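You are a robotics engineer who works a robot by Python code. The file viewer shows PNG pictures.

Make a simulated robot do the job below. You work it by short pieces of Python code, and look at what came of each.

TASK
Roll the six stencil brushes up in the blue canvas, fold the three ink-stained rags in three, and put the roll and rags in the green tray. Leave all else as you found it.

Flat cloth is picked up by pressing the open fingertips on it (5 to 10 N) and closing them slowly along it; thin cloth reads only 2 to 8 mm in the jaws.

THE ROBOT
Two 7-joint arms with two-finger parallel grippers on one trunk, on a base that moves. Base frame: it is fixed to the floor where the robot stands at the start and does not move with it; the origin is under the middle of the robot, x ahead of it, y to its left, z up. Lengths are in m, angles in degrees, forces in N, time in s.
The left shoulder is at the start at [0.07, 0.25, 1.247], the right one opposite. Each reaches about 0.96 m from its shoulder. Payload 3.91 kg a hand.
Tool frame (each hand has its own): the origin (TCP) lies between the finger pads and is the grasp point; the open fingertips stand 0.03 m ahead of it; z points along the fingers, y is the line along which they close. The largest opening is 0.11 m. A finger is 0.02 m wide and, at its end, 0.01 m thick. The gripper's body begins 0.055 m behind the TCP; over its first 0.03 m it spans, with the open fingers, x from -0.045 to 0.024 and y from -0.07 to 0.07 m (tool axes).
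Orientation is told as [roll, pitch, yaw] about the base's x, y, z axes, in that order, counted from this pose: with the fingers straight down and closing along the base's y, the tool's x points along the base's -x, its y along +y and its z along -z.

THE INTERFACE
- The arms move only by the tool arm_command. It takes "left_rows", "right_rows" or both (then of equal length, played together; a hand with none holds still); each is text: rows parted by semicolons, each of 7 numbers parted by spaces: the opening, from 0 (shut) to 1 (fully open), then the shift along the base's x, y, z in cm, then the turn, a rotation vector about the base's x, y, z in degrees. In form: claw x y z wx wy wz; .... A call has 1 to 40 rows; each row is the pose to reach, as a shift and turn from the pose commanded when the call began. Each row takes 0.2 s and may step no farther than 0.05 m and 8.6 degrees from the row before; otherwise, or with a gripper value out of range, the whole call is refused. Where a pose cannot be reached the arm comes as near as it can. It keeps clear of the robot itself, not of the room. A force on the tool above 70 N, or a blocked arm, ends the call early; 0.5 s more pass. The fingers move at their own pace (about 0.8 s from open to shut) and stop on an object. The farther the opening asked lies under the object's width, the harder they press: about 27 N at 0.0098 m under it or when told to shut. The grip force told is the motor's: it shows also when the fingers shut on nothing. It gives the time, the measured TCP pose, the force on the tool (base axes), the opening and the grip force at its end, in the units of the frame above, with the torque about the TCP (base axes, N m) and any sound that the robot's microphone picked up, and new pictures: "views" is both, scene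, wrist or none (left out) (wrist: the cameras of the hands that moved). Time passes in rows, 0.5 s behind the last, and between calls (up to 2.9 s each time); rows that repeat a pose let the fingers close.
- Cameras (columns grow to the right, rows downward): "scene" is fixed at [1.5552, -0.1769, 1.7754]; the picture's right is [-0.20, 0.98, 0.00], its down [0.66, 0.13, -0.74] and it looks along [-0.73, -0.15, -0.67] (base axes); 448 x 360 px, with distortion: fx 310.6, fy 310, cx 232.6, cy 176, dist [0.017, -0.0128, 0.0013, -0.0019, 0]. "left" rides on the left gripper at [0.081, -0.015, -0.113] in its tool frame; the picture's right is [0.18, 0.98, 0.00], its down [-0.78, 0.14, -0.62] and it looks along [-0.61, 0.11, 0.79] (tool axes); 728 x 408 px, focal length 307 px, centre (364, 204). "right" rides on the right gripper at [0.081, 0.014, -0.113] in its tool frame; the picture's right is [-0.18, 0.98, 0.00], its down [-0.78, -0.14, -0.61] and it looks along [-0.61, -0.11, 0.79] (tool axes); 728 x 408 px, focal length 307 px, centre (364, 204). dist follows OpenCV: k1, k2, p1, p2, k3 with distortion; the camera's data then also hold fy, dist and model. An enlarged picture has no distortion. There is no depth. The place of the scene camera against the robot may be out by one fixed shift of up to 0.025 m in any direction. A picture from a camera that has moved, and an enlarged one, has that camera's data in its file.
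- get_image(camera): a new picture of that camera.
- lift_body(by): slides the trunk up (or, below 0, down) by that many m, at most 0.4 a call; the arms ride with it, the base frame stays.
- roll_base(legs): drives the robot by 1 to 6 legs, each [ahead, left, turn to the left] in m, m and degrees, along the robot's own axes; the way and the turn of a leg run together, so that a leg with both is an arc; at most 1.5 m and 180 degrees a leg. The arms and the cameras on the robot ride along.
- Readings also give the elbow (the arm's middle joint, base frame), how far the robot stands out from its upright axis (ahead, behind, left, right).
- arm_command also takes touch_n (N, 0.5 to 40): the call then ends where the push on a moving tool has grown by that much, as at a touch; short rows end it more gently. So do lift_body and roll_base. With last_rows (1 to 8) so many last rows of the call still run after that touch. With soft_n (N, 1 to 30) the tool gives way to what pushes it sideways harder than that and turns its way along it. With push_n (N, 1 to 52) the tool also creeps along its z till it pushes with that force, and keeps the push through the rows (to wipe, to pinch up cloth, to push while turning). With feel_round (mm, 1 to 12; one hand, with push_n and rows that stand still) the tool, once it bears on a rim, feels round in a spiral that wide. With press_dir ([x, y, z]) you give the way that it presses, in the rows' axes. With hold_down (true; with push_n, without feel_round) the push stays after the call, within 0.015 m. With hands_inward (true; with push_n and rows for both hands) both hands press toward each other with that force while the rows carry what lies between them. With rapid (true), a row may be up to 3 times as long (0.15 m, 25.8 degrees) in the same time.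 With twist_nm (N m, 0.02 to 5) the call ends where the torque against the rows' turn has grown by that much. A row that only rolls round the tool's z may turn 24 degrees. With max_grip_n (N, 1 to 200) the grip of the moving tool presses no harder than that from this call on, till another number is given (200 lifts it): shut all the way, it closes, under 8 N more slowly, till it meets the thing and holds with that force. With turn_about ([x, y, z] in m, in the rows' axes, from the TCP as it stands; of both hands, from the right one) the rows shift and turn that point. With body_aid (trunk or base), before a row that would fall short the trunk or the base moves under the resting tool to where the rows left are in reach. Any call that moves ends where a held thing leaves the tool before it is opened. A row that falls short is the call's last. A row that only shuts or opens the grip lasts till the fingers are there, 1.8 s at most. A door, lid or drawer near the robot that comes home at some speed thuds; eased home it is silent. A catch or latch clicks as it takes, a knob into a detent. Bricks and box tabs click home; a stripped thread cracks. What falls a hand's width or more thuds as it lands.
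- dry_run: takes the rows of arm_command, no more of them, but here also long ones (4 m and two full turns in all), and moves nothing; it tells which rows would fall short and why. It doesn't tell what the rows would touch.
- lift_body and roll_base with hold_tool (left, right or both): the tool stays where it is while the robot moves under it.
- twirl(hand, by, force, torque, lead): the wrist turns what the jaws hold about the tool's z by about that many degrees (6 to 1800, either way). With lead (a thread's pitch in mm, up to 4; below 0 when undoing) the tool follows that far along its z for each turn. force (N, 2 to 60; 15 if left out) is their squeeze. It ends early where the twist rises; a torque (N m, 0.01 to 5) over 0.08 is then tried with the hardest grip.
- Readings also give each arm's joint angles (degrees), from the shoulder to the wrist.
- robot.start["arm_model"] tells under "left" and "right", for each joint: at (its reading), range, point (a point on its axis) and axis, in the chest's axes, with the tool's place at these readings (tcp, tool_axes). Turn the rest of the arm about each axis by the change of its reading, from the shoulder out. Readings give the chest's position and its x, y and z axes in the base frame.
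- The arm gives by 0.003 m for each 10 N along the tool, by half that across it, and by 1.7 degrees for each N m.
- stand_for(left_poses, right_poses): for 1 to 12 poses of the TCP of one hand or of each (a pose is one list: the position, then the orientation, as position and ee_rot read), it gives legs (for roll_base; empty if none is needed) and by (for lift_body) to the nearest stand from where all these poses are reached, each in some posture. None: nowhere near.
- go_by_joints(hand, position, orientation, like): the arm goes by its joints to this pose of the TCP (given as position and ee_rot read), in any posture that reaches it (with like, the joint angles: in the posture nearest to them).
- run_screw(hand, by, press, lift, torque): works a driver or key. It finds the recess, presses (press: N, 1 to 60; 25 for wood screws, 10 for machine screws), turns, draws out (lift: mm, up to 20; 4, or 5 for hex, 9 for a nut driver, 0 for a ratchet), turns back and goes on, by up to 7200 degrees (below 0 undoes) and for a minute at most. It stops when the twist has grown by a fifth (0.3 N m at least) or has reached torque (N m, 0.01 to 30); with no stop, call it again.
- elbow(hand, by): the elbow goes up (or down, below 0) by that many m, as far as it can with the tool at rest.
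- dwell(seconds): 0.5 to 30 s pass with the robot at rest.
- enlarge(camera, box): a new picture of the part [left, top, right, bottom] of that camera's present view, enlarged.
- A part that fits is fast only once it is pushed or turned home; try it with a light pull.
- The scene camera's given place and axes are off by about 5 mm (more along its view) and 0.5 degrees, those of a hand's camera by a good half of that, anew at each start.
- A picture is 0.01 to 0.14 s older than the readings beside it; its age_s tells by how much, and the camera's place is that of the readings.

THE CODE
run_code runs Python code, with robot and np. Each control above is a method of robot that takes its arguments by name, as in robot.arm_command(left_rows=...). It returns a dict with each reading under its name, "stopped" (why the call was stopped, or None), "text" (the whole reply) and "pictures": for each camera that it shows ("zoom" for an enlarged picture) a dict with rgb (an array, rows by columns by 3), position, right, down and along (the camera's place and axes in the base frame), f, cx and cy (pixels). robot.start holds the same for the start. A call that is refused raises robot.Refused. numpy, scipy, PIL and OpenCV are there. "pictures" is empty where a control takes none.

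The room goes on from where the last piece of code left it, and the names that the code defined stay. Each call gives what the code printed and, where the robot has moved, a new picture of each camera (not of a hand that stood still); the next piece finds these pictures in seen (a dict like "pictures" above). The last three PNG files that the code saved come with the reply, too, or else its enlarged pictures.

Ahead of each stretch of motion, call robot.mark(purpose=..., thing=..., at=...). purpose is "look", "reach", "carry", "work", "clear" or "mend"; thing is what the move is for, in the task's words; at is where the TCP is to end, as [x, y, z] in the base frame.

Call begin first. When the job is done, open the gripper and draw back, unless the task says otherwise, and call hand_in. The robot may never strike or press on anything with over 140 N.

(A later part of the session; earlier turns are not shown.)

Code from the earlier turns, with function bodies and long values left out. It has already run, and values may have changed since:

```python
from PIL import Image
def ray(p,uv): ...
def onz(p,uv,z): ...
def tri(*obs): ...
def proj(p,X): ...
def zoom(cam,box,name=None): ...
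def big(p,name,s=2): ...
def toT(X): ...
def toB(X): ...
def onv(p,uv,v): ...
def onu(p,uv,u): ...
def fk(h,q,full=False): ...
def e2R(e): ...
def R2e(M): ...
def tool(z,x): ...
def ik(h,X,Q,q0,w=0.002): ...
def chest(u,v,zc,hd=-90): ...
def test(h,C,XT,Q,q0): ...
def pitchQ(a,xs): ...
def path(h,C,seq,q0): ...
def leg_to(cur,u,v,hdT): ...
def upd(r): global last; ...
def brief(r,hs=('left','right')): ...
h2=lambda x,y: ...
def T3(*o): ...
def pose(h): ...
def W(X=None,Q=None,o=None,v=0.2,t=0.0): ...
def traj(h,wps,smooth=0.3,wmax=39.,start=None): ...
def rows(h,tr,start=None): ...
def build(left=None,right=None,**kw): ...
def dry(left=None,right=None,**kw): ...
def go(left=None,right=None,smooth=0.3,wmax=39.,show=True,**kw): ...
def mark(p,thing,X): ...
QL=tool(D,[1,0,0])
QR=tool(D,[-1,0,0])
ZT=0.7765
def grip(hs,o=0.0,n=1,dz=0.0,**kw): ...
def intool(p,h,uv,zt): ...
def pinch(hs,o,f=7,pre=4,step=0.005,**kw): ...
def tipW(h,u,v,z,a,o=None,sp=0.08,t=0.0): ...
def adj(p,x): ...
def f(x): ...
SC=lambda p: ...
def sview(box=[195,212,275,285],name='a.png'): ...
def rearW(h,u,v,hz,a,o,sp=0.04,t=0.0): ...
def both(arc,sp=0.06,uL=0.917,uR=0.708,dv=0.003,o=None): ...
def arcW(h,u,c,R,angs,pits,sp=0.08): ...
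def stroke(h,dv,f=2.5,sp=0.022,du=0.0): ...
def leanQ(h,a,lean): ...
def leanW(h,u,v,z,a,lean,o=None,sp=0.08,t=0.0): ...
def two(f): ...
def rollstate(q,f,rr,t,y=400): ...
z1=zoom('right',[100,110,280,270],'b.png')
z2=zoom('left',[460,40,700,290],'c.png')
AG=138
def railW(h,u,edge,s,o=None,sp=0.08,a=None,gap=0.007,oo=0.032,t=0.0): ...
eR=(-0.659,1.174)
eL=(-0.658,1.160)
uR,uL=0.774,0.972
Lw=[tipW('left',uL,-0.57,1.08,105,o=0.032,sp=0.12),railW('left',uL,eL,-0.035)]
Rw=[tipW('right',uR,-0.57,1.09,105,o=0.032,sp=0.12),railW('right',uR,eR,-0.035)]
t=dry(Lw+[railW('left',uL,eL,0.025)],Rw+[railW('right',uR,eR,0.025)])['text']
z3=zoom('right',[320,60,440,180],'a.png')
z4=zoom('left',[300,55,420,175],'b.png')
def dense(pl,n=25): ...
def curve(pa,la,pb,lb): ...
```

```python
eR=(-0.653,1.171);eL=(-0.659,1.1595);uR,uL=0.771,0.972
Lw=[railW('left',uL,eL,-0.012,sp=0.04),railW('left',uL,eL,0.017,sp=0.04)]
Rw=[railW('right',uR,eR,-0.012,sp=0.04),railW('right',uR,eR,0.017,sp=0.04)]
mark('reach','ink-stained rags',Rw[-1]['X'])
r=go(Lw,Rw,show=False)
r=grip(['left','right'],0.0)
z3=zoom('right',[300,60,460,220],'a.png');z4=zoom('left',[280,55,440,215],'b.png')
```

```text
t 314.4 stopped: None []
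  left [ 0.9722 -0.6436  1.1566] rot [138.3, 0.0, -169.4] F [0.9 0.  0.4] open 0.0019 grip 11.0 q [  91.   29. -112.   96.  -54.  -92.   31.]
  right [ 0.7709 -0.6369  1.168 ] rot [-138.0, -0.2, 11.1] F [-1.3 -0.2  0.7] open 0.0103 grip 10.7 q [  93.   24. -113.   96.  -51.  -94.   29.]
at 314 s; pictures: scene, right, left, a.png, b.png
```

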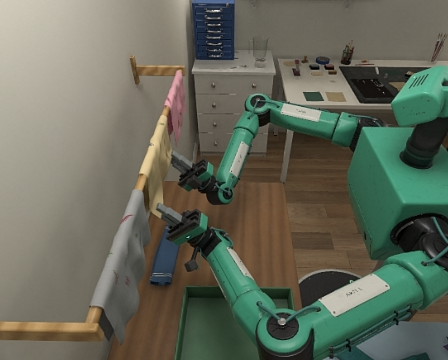

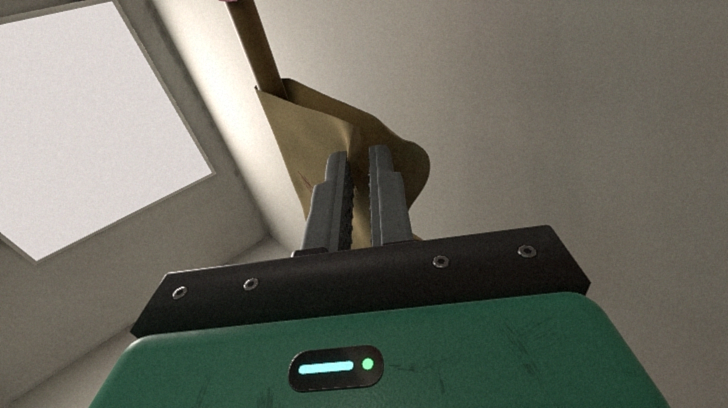

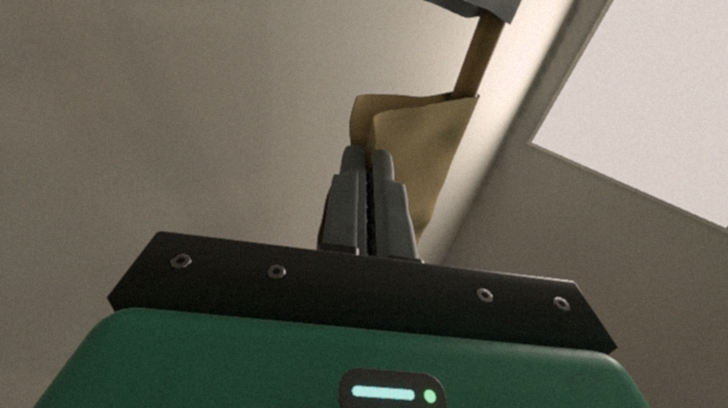

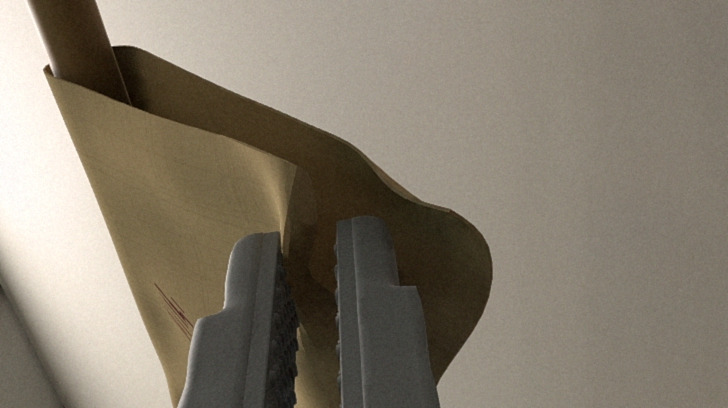

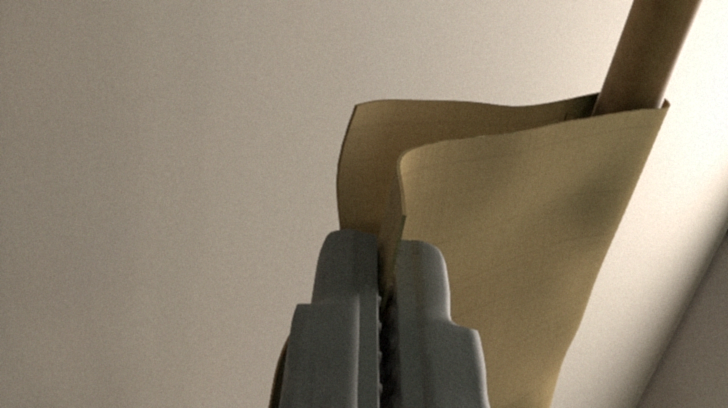

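```python
r=go(None,[(pose('right')[0],pose('right')[1],0.0)]*2,max_grip_n=25)
z3=zoom('right',[300,80,440,220],'a.png')
```

```text
t 314.9 stopped: None []
  right [ 0.7709 -0.6373  1.1679] rot [-138.0, -0.2, 11.1] F [-1.2 -0.1  0.8] open 0.0023 grip 4.5 q [  93.   24. -113.   96.  -51.  -94.   29.]
at 315 s; pictures: scene, right, a.png
```

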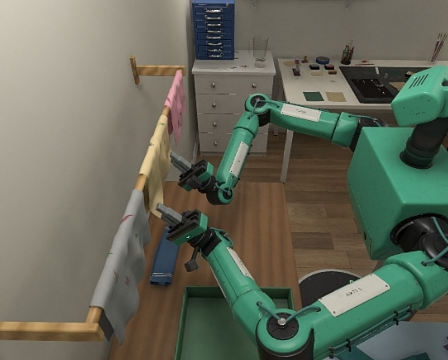

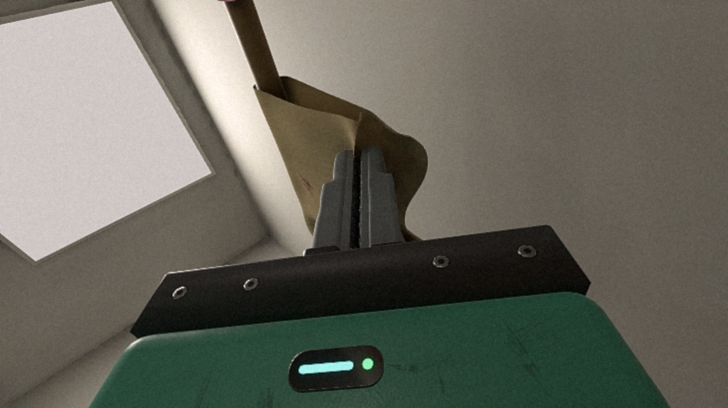

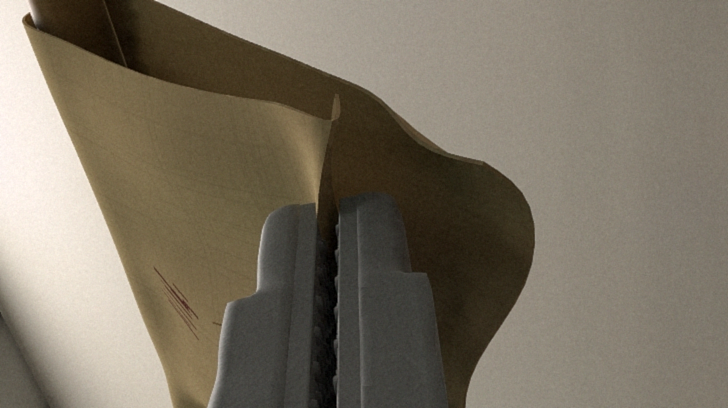

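```python
def pair(arc,uL,uR,sp=0.12,o=None):
    f=lambda u,k:(u[k] if isinstance(u,(list,tuple,np.ndarray)) else u)
    return [tipW('left',f(uL,k),*a,sp=sp,o=o) for k,a in enumerate(arc)],[tipW('right',f(uR,k),*a,sp=sp,o=o) for k,a in enumerate(arc)]
PULL=[(-0.625,1.197,122),(-0.555,1.225,92),(-0.475,1.255,60),(-0.40,1.265,34),(-0.365,1.25,25)]
Lw,Rw=pair(PULL,[0.972,0.966,0.958,0.95,0.947],[0.769,0.761,0.752,0.744,0.741],sp=0.12)
t=dry(Lw,Rw)['text']
if 'every row' in t:
    mark('carry','ink-stained rags',Rw[-1]['X'])
    r=go(Lw,Rw,max_grip_n=14);print(toT(r['left_elbow']),toT(r['right_elbow']))
```

```text
17 rows: every row is in reach
t 319.4 stopped: None []
  left [ 0.9464 -0.3524  1.277 ] rot [25.0, 0.0, -169.0] F [ 0.6 -0.3 -0.1] open 0.0019 grip 13.1 q [ 127.   33.  -78.  119.  108. -101.   -1.]
  right [ 0.7415 -0.3519  1.2769] rot [-24.9, 0.4, 11.1] F [-0.9 -0.4  0.4] open 0.0023 grip 13.6 q [ 127.   36.  -78.  120.  108. -102.   -4.]
[ 1.3079 -0.274   1.369 ] [ 0.3826 -0.2624  1.3618]
at 319 s; pictures: scene, right, left
```

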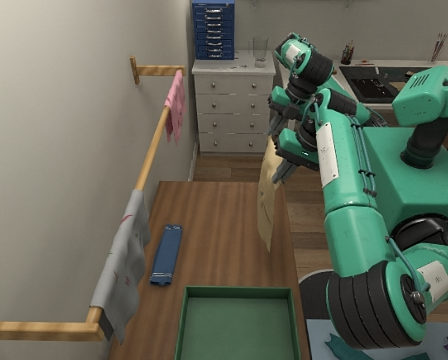

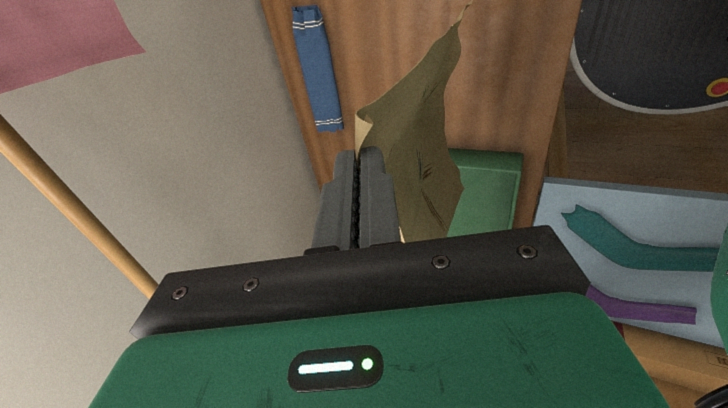

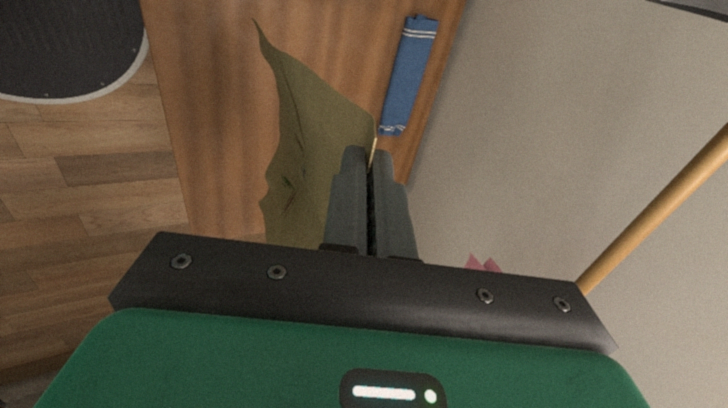

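```python
zs_=zoom('scene',[235,125,305,262]);big(zs_,'a.png');zs_=SC(zs_)
pl=robot.get_image(camera='left')['pictures']['left'];pr=robot.get_image(camera='right')['pictures']['right']
Image.fromarray(np.vstack([pl['rgb'],pr['rgb']])).save('b.png')
```

```text
at 323 s; pictures: a.png, b.png
```

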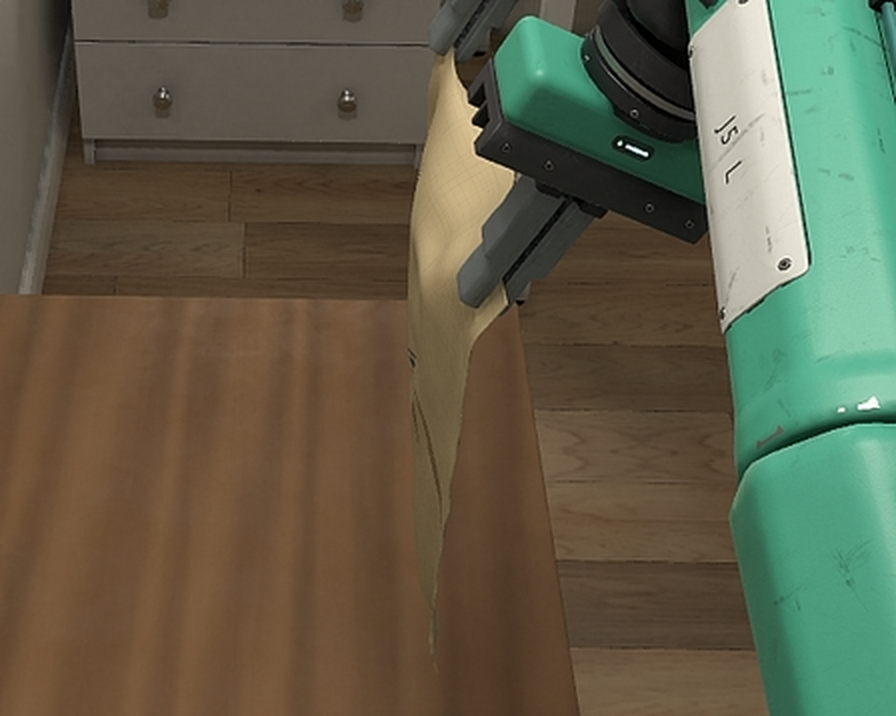

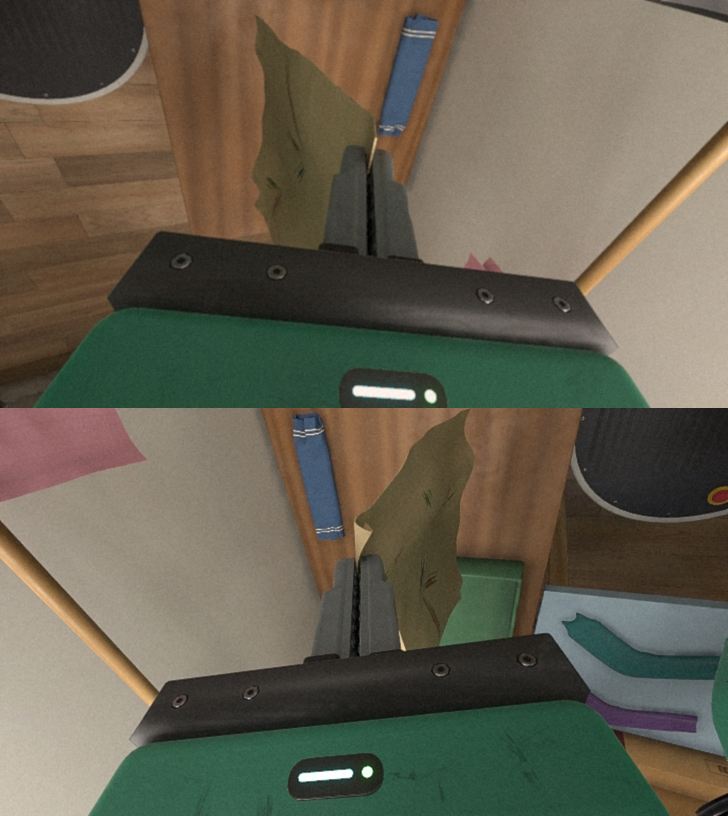

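```python
print('+u bottom',*T3((pl,(257,15)),(zs_,h2(436,670))),*T3((pl,(257,15)),(pr,(462,168))))
print('-u bottom',*T3((pl,(256,203)),(pr,(469,0))))
print('+u top',*T3((pl,(375,128)),(zs_,h2(509,305))))
```

```text
+u bottom [ 0.9645 -0.3593  0.9775] [0.0004, 0.0004] [ 0.9554 -0.3718  0.9193] [0.0027, 0.0027]
-u bottom [ 0.7082 -0.3545  0.9825] [0.0054, 0.0054]
+u top [ 0.9776 -0.3517  1.276 ] [0.0008, 0.0008]
at 323 s; pictures: none, as the robot has not moved
```

```python
def laypath(e,Lh,mu=0.25,ls=(0.03,0.07,0.11,0.145,0.17)):
    out=[]
    for l in ls:
        a=mu*l;s=Lh-l;out.append((e+l+a*np.arcsinh(s/a),ZT+np.hypot(s,a)-a))
    return out
uL,uR=0.953,0.741
lp=laypath(-0.515,0.271);print(np.round(lp,3))
arc=[(-0.47,1.14,25),(-0.525,1.07,25),(-0.505,1.04,25)]+[(v,z,p) for (v,z),p in zip(lp,[24,18,10,4,0])]
Lw,Rw=pair(arc,[0.951]+[uL]*7,uR,sp=0.11)
t=dry(Lw,Rw)['text']
if 'every row' in t:
    mark('work','ink-stained rags',Rw[-1]['X'])
    r=go(Lw,Rw,smooth=0.4)
    q=sview([185,205,300,295])
```

```text
[[-0.454  1.01 ]
 [-0.39   0.961]
 [-0.337  0.912]
 [-0.299  0.871]
 [-0.277  0.844]]
28 rows: every row is in reach
t 330.1 stopped: None []
  left [ 0.9529 -0.2762  0.8738] rot [-0.2, -0.1, -169.3] F [ 0.4 -0.3 -0.5] open 0.0019 grip 14.2 q [  86.   34. -106.  136.   75.  -80.   14.]
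  right [ 0.7409 -0.2768  0.8744] rot [0.0, -0.1, 10.6] F [-0.6  0.   0.5] open 0.0023 grip 14.1 q [  86.   36. -106.  137.   74.  -80.   12.]
at 330 s; pictures: scene, right, left, a.png
```

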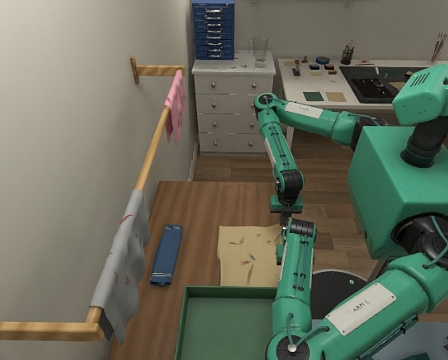

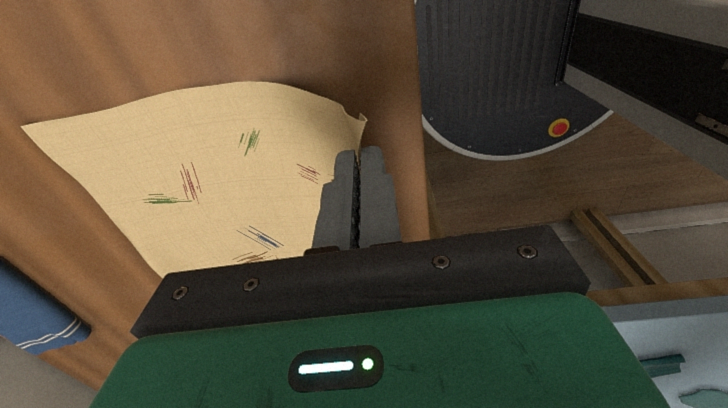

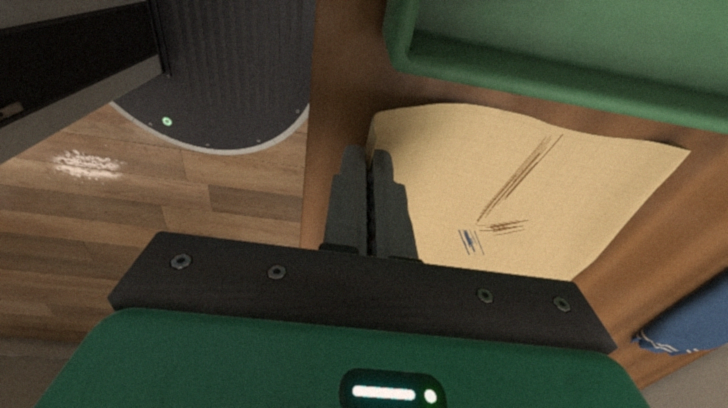

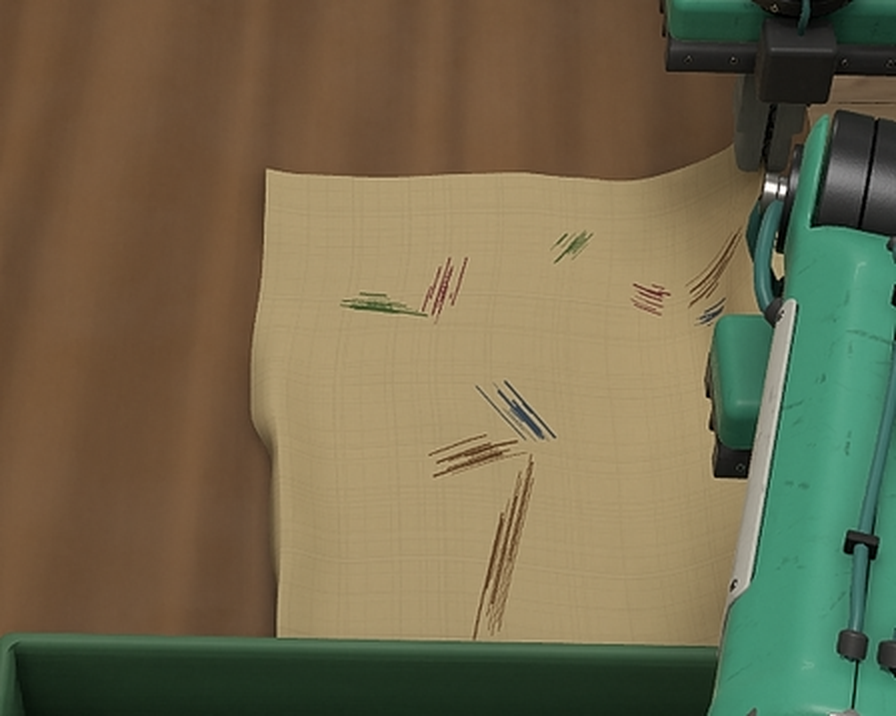

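```python
z=zoom('scene',[205,240,245,292]);big(z,'a.png');qz=SC(z)
zl=zoom('left',[540,110,728,300],'b.png')
print([toT(onz(q,h2(*a),ZT+.002)).round(3) for a in [(266,169),(257,300),(251,400),(272,455),(278,630)]])
print(toT(onz(seen['left'],(691,151),ZT+.002)),toT(onz(seen['left'],(572,278),ZT+.002)),toT(onz(seen['right'],(21,126),ZT+.002)))
```

```text
[array([ 0.701, -0.522,  0.778]), array([ 0.784, -0.523,  0.779]), array([ 0.842, -0.523,  0.778]), array([ 0.871, -0.511,  0.778]), array([ 0.96 , -0.505,  0.778])]
[ 0.9688 -0.5236  0.7785] [ 0.8166 -0.5233  0.7785] [ 0.7061 -0.5203  0.7785]
at 330 s; pictures: a.png, b.png
```

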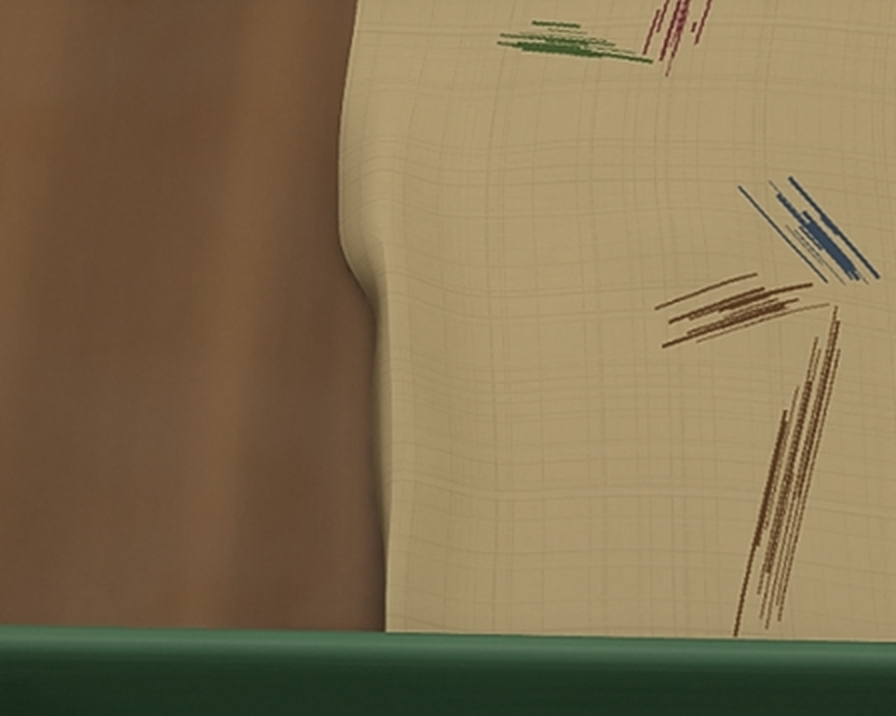

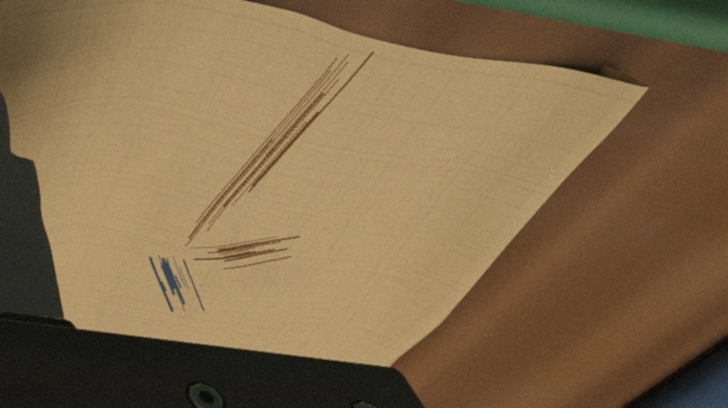

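```python
def layarc(e,Lh,pit=(22,16,10,4,0),ls=(0.04,0.075,0.11,0.145,0.17),mu=0.3):
    zt=ZT+Lh;lp=laypath(e,Lh,mu,ls)
    return [(e-0.045,zt+0.002,25),(e+0.02,zt-0.022,25)]+[(v,z,p) for (v,z),p in zip(lp,pit)]
arc=[(-0.36,0.93,10),(-0.47,1.02,20),(-0.55,1.066,25),(-0.585,1.066,25)]
Lw,Rw=pair(arc,uL,uR,sp=0.13)
mark('mend','ink-stained rags',Rw[-1]['X'])
r=go(Lw,Rw,smooth=0.5,show=False)
z=zoom('scene',[170,190,250,295]);big(z,'b.png')
arc=layarc(-0.525,0.271);print(np.round(arc,3))
Lw,Rw=pair(arc,uL,uR,sp=0.085)
mark('work','ink-stained rags',Rw[-1]['X'])
r=go(Lw,Rw,smooth=0.4)
q=sview([185,205,300,295])
```

```text
[[-0.57   1.049 25.   ]
 [-0.505  1.025 25.   ]
 [-0.441  0.996 22.   ]
 [-0.386  0.951 16.   ]
 [-0.339  0.908 10.   ]
 [-0.302  0.866  4.   ]
 [-0.282  0.839  0.   ]]
t 340.0 stopped: None []
  left [ 0.9528 -0.2808  0.8695] rot [0.0, -0.2, -169.0] F [ 0.4 -0.4  0. ] open 0.0019 grip 13.7 q [  86.   34. -106.  136.   74.  -80.   14.]
  right [ 0.7408 -0.2808  0.8682] rot [0.1, 0.0, 10.7] F [-0.8 -0.3  0.5] open 0.0023 grip 13.6 q [  85.   36. -106.  136.   74.  -80.   11.]
at 340 s; pictures: scene, right, left, b.png, a.png
```

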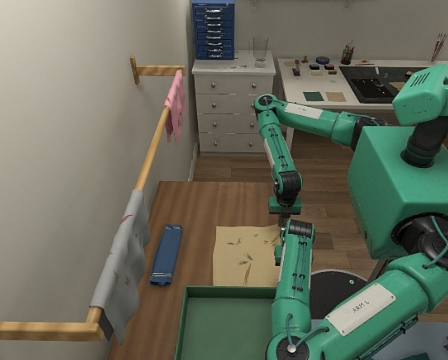

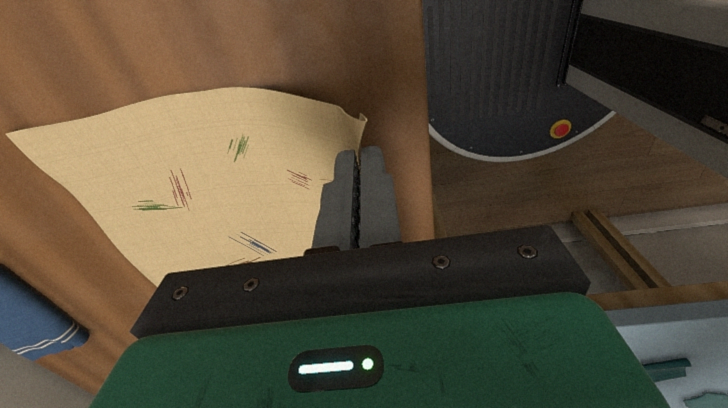

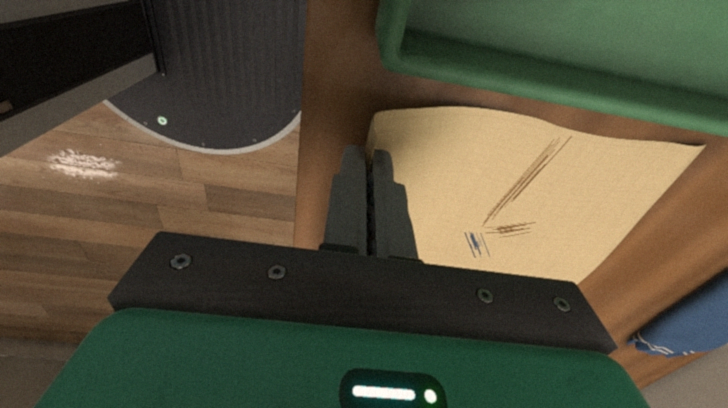

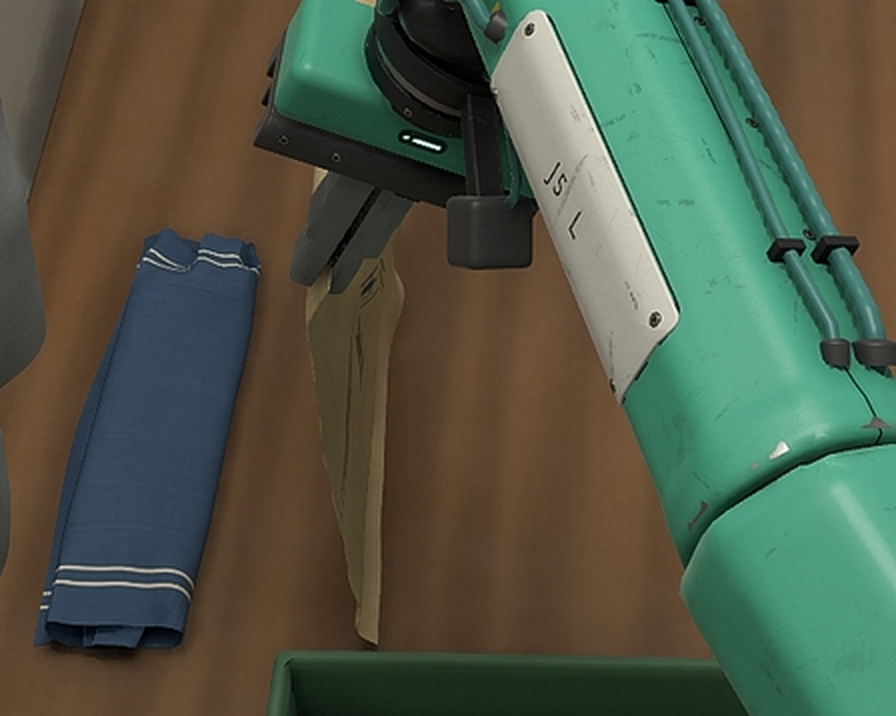

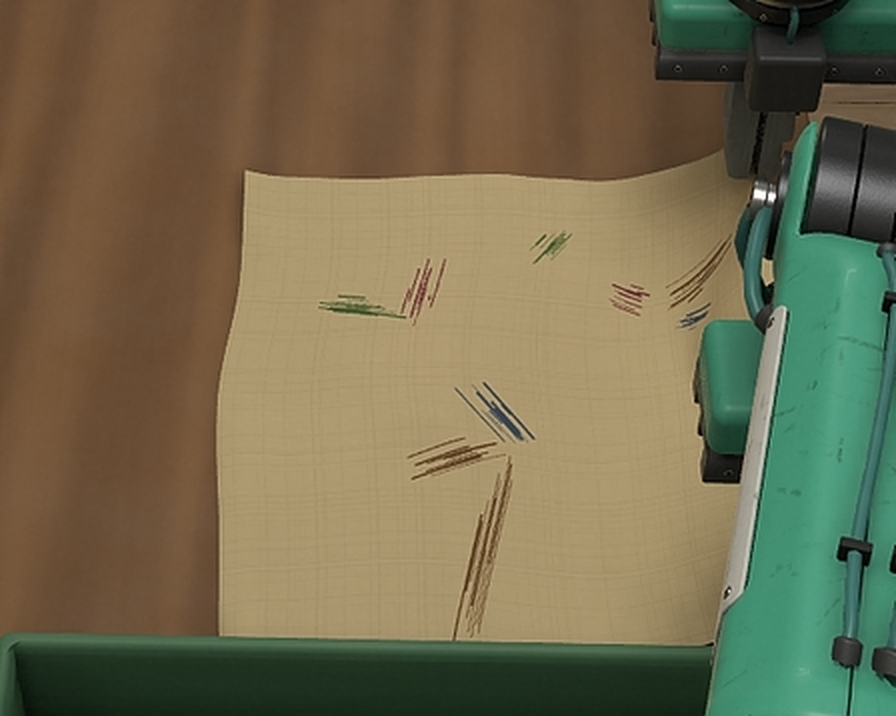

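```python
print([toT(onz(q,h2(*a),ZT+.002)).round(3) for a in [(245,171),(238,290),(218,400),(218,520),(220,630)]])
print(toT(onz(seen['left'],(706,146),ZT+.002)),toT(onz(seen['right'],(6,133),ZT+.002)))
def fold1(f,R=0.075,end=0.07):
    return [(f+0.035,0.78+R*0.92,-4),(f,0.78+R*1.02,-15),(f-R*0.5,0.78+R*0.86,-28),(f-R*0.83,0.78+R*0.5,-39),(f-end,0.792,-45)]
Lw,Rw=pair(fold1(-0.339),uL,uR,sp=0.08)
mark('work','ink-stained rags',Rw[-1]['X'])
r=go(Lw,Rw)
q=sview([195,205,290,295])
zr=zoom('right',[250,40,450,250],'b.png');zl=zoom('left',[270,40,470,250],'c.png')
```

```text
[array([ 0.703, -0.533,  0.778]), array([ 0.778, -0.532,  0.779]), array([ 0.842, -0.538,  0.778]), array([ 0.906, -0.535,  0.778]), array([ 0.96 , -0.531,  0.778])]
[ 0.9762 -0.5317  0.7785] [ 0.7075 -0.5309  0.7785]
t 343.3 stopped: None []
  left [ 0.9532 -0.4302  0.8125] rot [-44.6, 0.1, -169.2] F [ 0.7  0.1 -0.6] open 0.0019 grip 13.6 q [  77.   24. -101.   81.  118.  -97.  -34.]
  right [ 0.741  -0.4311  0.814 ] rot [44.8, -0.1, 10.7] F [-1.3 -0.2  0.2] open 0.0023 grip 14.1 q [  77.   25. -101.   81.  118.  -97.  -35.]
at 343 s; pictures: scene, right, left, a.png, b.png, c.png
```

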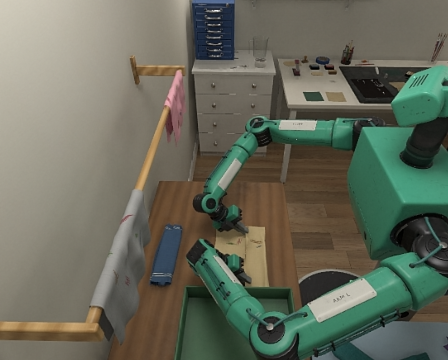

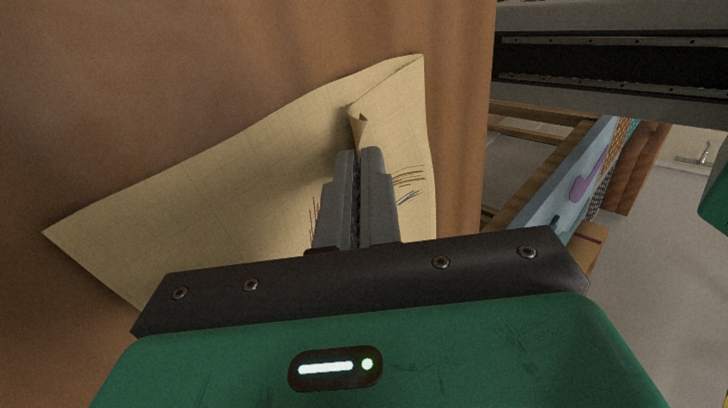

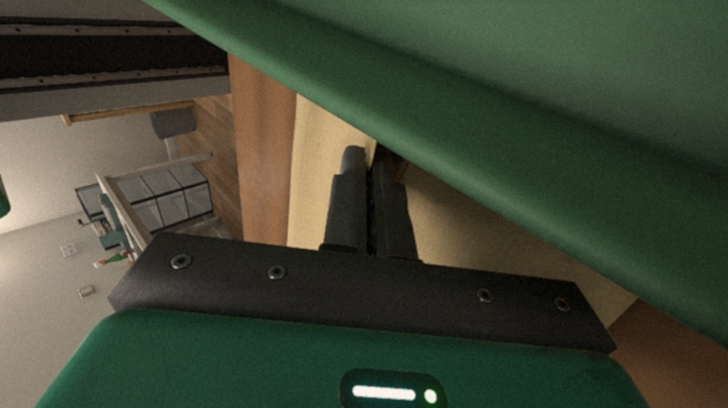

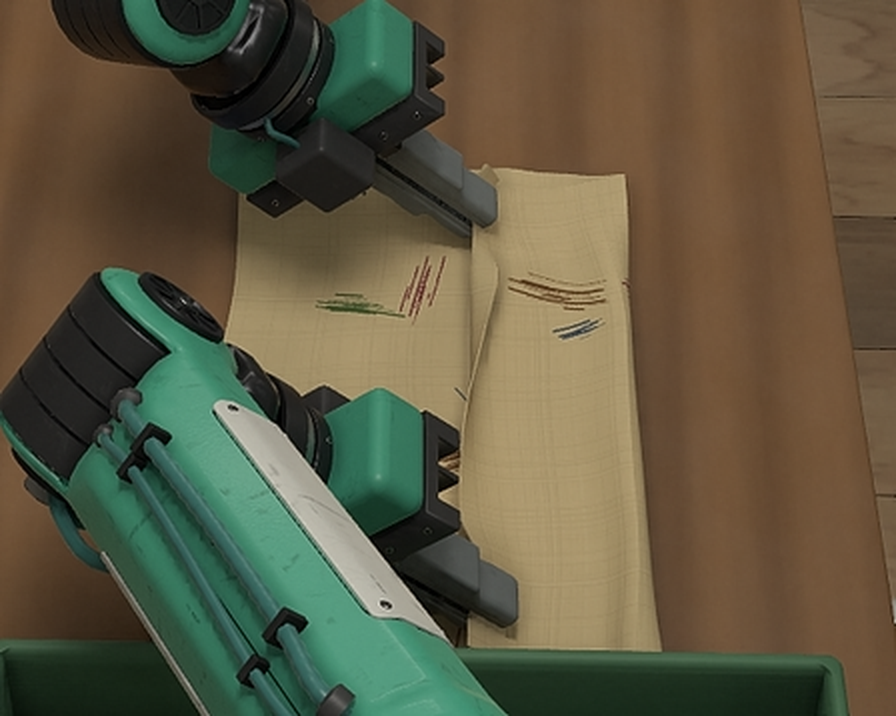

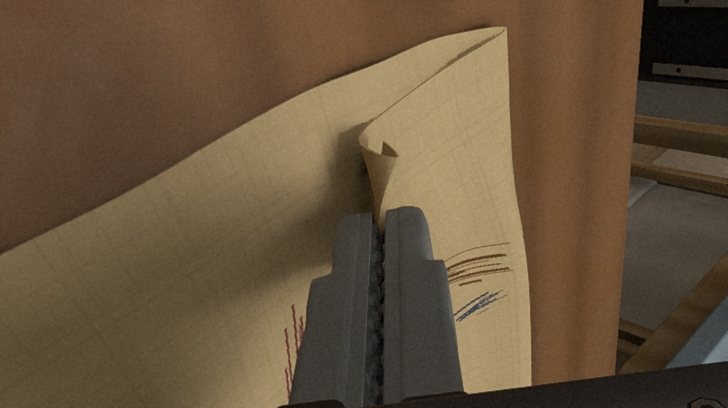

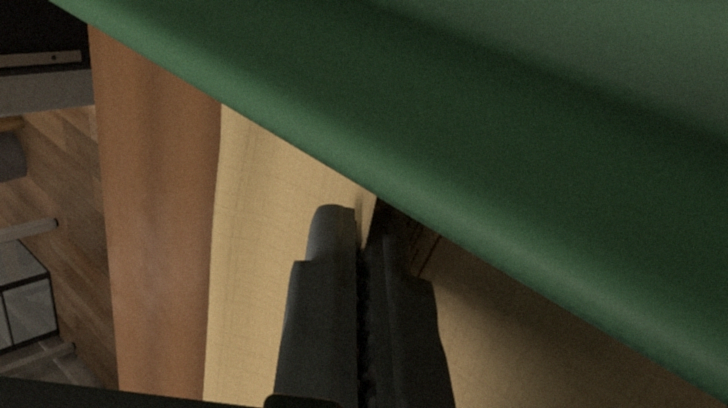

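```python
print('fold',[toT(onz(q,h2(*a),0.783)).round(3) for a in [(626,180),(637,400),(660,640)]],'flap',[toT(onz(q,h2(*a),0.788)).round(3) for a in [(472,260),(462,440)]])
def rel1(v):
    return [((v-0.004,0.792,-45),0.0,0.1),((v-0.006,0.7935,-43),0.012,0.5),((v-0.035,0.795,-36),0.014,0.0),((v-0.07,0.812,-15),0.024,0.0)]
def relpair(seq,uL,uR,sp=0.07):
    return [tipW('left',uL,*a,o=o,t=t,sp=sp) for a,o,t in seq],[tipW('right',uR,*a,o=o,t=t,sp=sp) for a,o,t in seq]
Lw,Rw=relpair(rel1(-0.409),uL,uR)
Lw+=[tipW('left',0.948,-0.514,0.802,0,o=0.026,sp=0.08)];Rw+=[tipW('right',0.731,-0.514,0.802,0,o=0.026,sp=0.08)]
mark('reach','ink-stained rags',Rw[-1]['X'])
r=go(Lw,Rw)
q=sview([195,205,290,295])
```

```text
fold [array([ 0.712, -0.338,  0.783]), array([ 0.841, -0.341,  0.783]), array([ 0.961, -0.339,  0.783])] flap [array([ 0.766, -0.416,  0.788]), array([ 0.867, -0.423,  0.788])]
t 346.4 stopped: None []
  left [ 0.9481 -0.5142  0.8324] rot [-0.1, 0.1, -169.4] F [ 0.2  0.1 -0.1] open 0.0247 grip 0.1 q [  86.   28. -104.   95.   84.  -74.  -21.]
  right [ 0.7317 -0.5139  0.832 ] rot [0.3, -0.2, 10.9] F [-0.9 -0.2  0.6] open 0.0247 grip 0.1 q [  86.   31. -104.   97.   85.  -74.  -24.]
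at 346 s; pictures: scene, right, left, a.png
```

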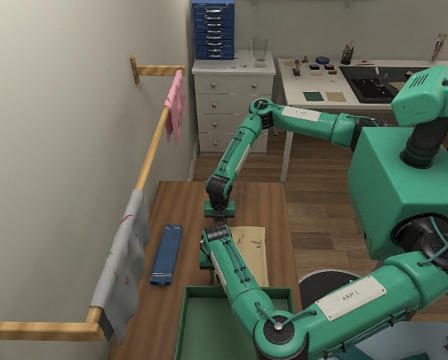

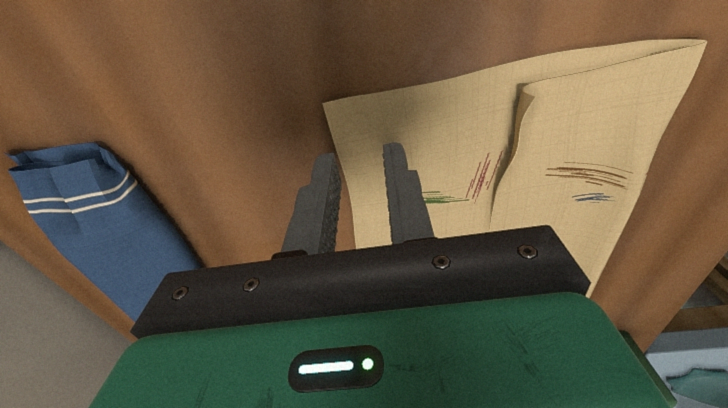

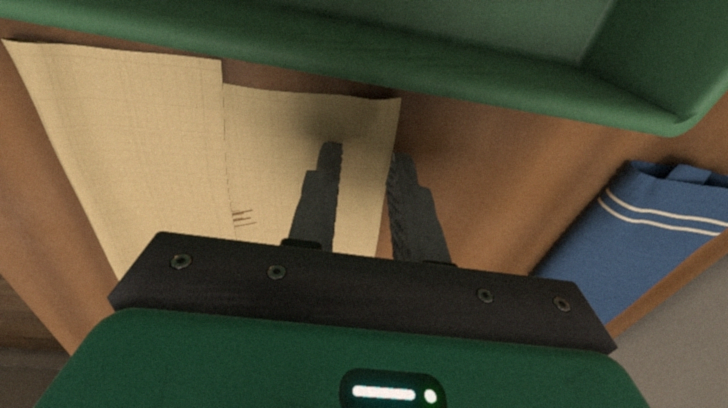

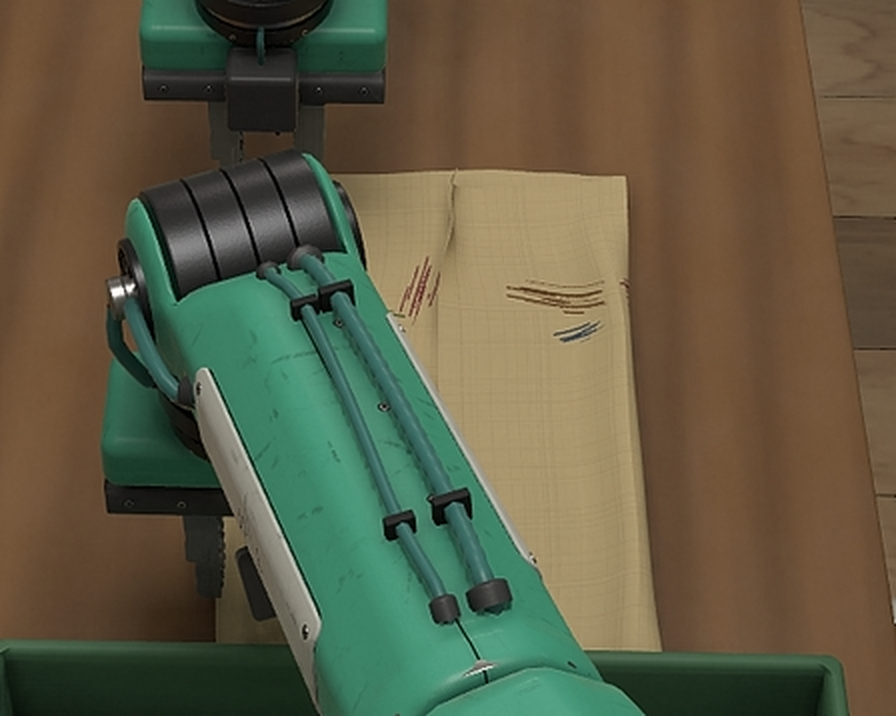

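```python
def px(h,pts_,z=ZT+.002): return np.array([toT(onz(seen[h],a,z)) for a in pts_])
print('flap edge',px('left',[(221,60),(233,235)],0.781),px('right',[(520,85),(491,229)],0.782))
print('fold',px('left',[(2,40),(118,280)],0.781),px('right',[(707,41),(592,295)],0.781))
eL=px('left',[(401,98),(375,255)]);eR=px('right',[(323,102),(357,248)]);print(eL,eR)
def edge_v(e,u): return e[0,1]+(u-e[0,0])*(e[1,1]-e[0,1])/(e[1,0]-e[0,0])
def pinch_far(uL,uR,vL,vR,o=0.022,zL=0.8085,zR=0.8075):
    mark('work','ink-stained rags',[uR,vR,zR])
    go([W([uL,vL,0.818],QL,o,v=0.05),W([uL,vL,zL],v=0.025)],[W([uR,vR,0.818],QR,o,v=0.05),W([uR,vR,zR],v=0.025)],show=False)
    return pinch(['left','right'],o,f=6,pre=2,step=0.0075,max_grip_n=12)
uL,uR=0.95,0.731
vL,vR=edge_v(eL,uL)+0.016,edge_v(eR,uR)+0.016;print(vL,vR)
r=pinch_far(uL,uR,vL,vR)
```

```text
flap edge [[ 0.9805 -0.4363  0.781 ]
 [ 0.8585 -0.4322  0.781 ]] [[ 0.7142 -0.4277  0.782 ]
 [ 0.8159 -0.4348  0.782 ]]
fold [[ 0.9715 -0.3338  0.781 ]
 [ 0.7883 -0.3328  0.781 ]] [[ 0.7092 -0.3415  0.781 ]
 [ 0.9155 -0.3398  0.781 ]]
[[ 0.977  -0.5295  0.7785]
 [ 0.8531 -0.5398  0.7785]] [[ 0.7058 -0.5308  0.7785]
 [ 0.8212 -0.5343  0.7785]]
-0.5157685897632176 -0.5155775645861169
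t 355.2 stopped: None []
  left [ 0.9494 -0.5159  0.8081] rot [-0.3, 0.1, -169.2] F [1.6 0.6 5.8] open 0.0008 grip 1.3 q [  84.   27. -105.   94.   83.  -73.  -22.]
  right [ 0.731  -0.5156  0.8059] rot [-0.1, 0.3, 10.8] F [-1.7 -0.2  5.1] open 0.0 grip 1.0 q [  84.   30. -105.   95.   82.  -73.  -24.]
at 355 s; pictures: scene, right, left
```

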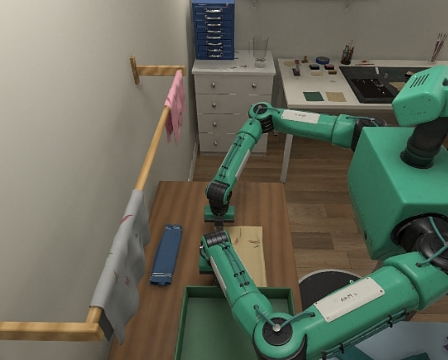

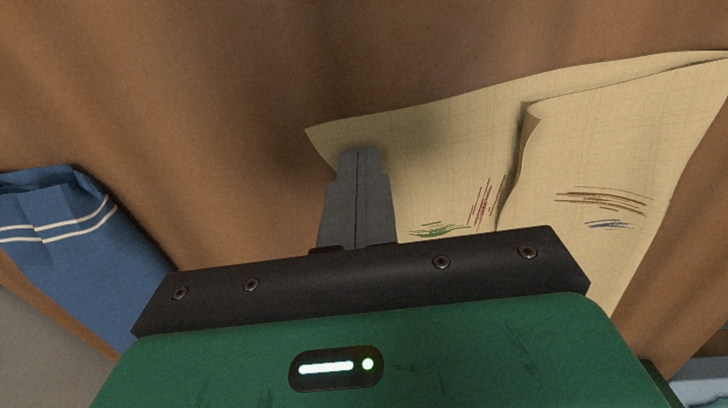

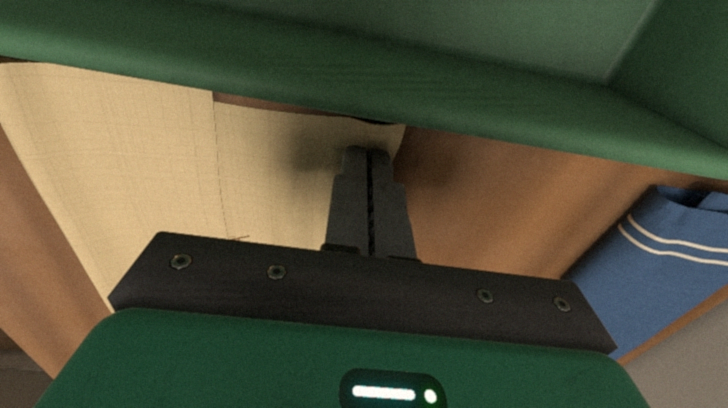

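```python
eL=px('left',[(406,126),(394,160)]);eR=px('right',[(304,129),(336,176)]);print(eL,eR)
vL,vR=eL[0,1]+0.030,eR[0,1]+0.030
mark('mend','ink-stained rags',[uR,vR,0.8075])
def pinch_at(uL,uR,vL,vR,o=0.036,f=8,zL=0.8085,zR=0.807,pre=None):
    Lw=(pre[0] if pre else [])+[W([uL,vL,0.818],QL,o,v=0.05,t=0.5),W([uL,vL,zL],v=0.025)]
    Rw=(pre[1] if pre else [])+[W([uR,vR,0.818],QR,o,v=0.05,t=0.5),W([uR,vR,zR],v=0.025)]
    go(Lw,Rw,show=False,max_grip_n=20)
    return pinch(['left','right'],o,f=f,pre=3,step=0.006)
r=pinch_at(uL,uR,vL,vR,pre=([W(pose('left')[0]+[0,0,0.009],v=0.04)],[W(pose('right')[0]+[0,0,0.011],v=0.04)]))
```

```text
[[ 0.9728 -0.5328  0.7785]
 [ 0.9533 -0.5315  0.7785]] [[ 0.7078 -0.5401  0.7785]
 [ 0.7369 -0.531   0.7785]]
t 361.3 stopped: None []
  left [ 0.95   -0.5031  0.8081] rot [0.2, -0.4, -168.9] F [-0.7 -0.3  7.2] open 0.0019 grip 16.4 q [  83.   28. -104.   96.   82.  -73.  -20.]
  right [ 0.731  -0.5102  0.8058] rot [0.0, 0.1, 10.3] F [-0.8  2.   9.1] open 0.0023 grip 16.3 q [  83.   31. -104.   96.   82.  -73.  -23.]
at 361 s; pictures: scene, right, left
```

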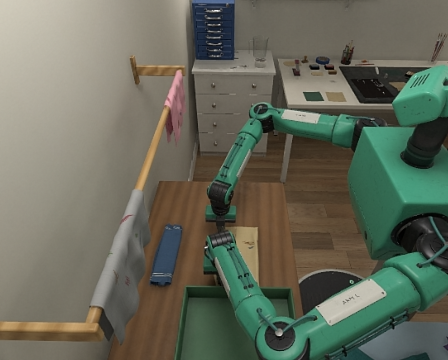

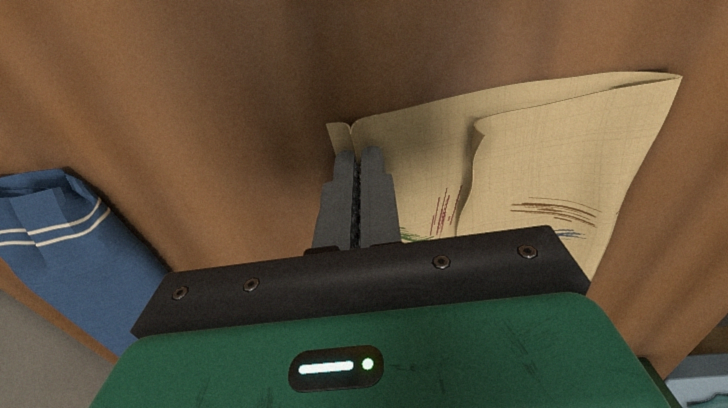

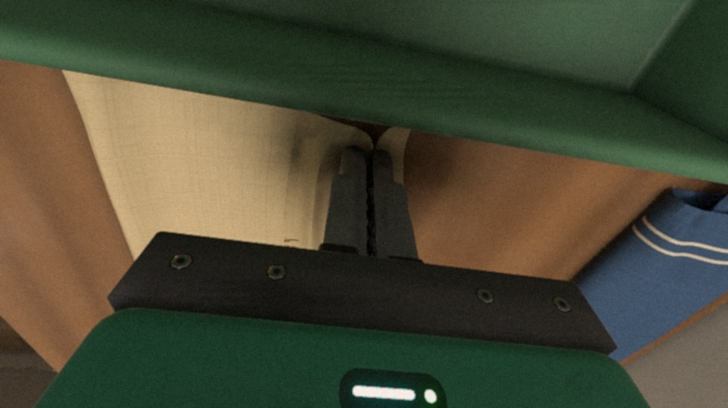

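```python
import inspect
print(pose('left'),pose('right'))
for c in ['left','right','scene']:
    r=robot.get_image(camera=c)
    from PIL import Image
    Image.fromarray(r['pictures'][c]['rgb']).save(f'{c}.png')
```

```text
(array([ 0.95  , -0.5031,  0.8081]), array([[ 0.9813,  0.1925, -0.0062],
       [ 0.1925, -0.9813, -0.0048],
       [-0.007 ,  0.0035, -1.    ]])) (array([ 0.731 , -0.5102,  0.8058]), array([[-0.9839, -0.1788, -0.0017],
       [-0.1788,  0.9839, -0.0003],
       [ 0.0017, -0.    , -1.    ]]))
at 361 s; pictures: left.png, right.png, scene.png
```

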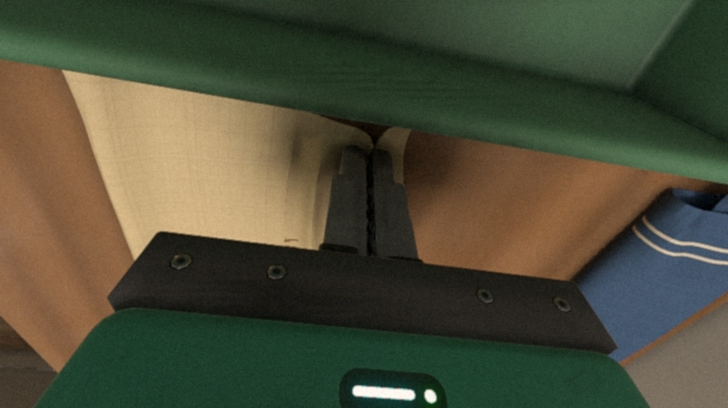

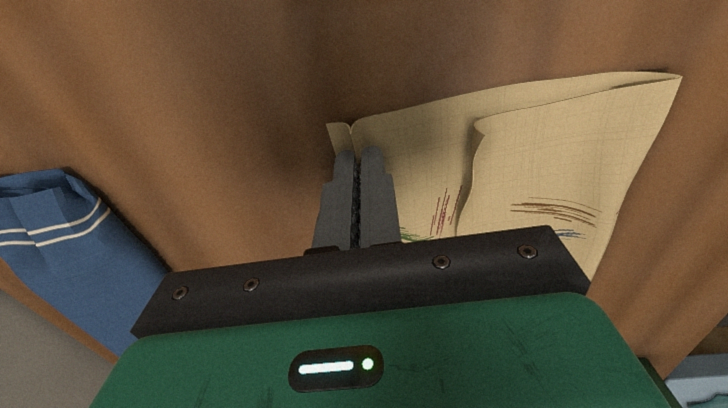

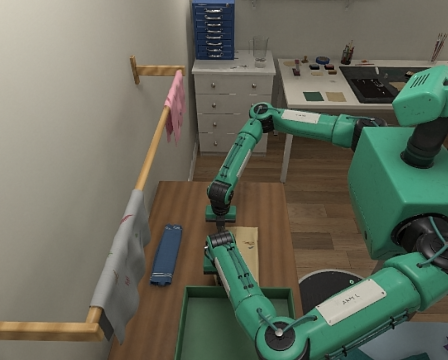

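```python
print(px('right',[(682,75),(618,235),(476,120),(455,235),(326,123),(352,124)],z=ZT+.004))
print(px('left',[(62,70),(133,260)],z=ZT+.004))
p=sview([195,212,275,300])
zr=zoom('right',[300,50,700,290],'b.png')
print(PULL)
```

```text
[[ 0.7134 -0.3671  0.7805]
 [ 0.8099 -0.3645  0.7805]
 [ 0.7176 -0.4531  0.7805]
 [ 0.7912 -0.4634  0.7805]
 [ 0.7059 -0.5227  0.7805]
 [ 0.7087 -0.5107  0.7805]]
[[ 0.9723 -0.3672  0.7805]
 [ 0.8477 -0.3636  0.7805]]
[(-0.625, 1.197, 122), (-0.555, 1.225, 92), (-0.475, 1.255, 60), (-0.4, 1.265, 34), (-0.365, 1.25, 25)]
at 361 s; pictures: a.png, b.png
```

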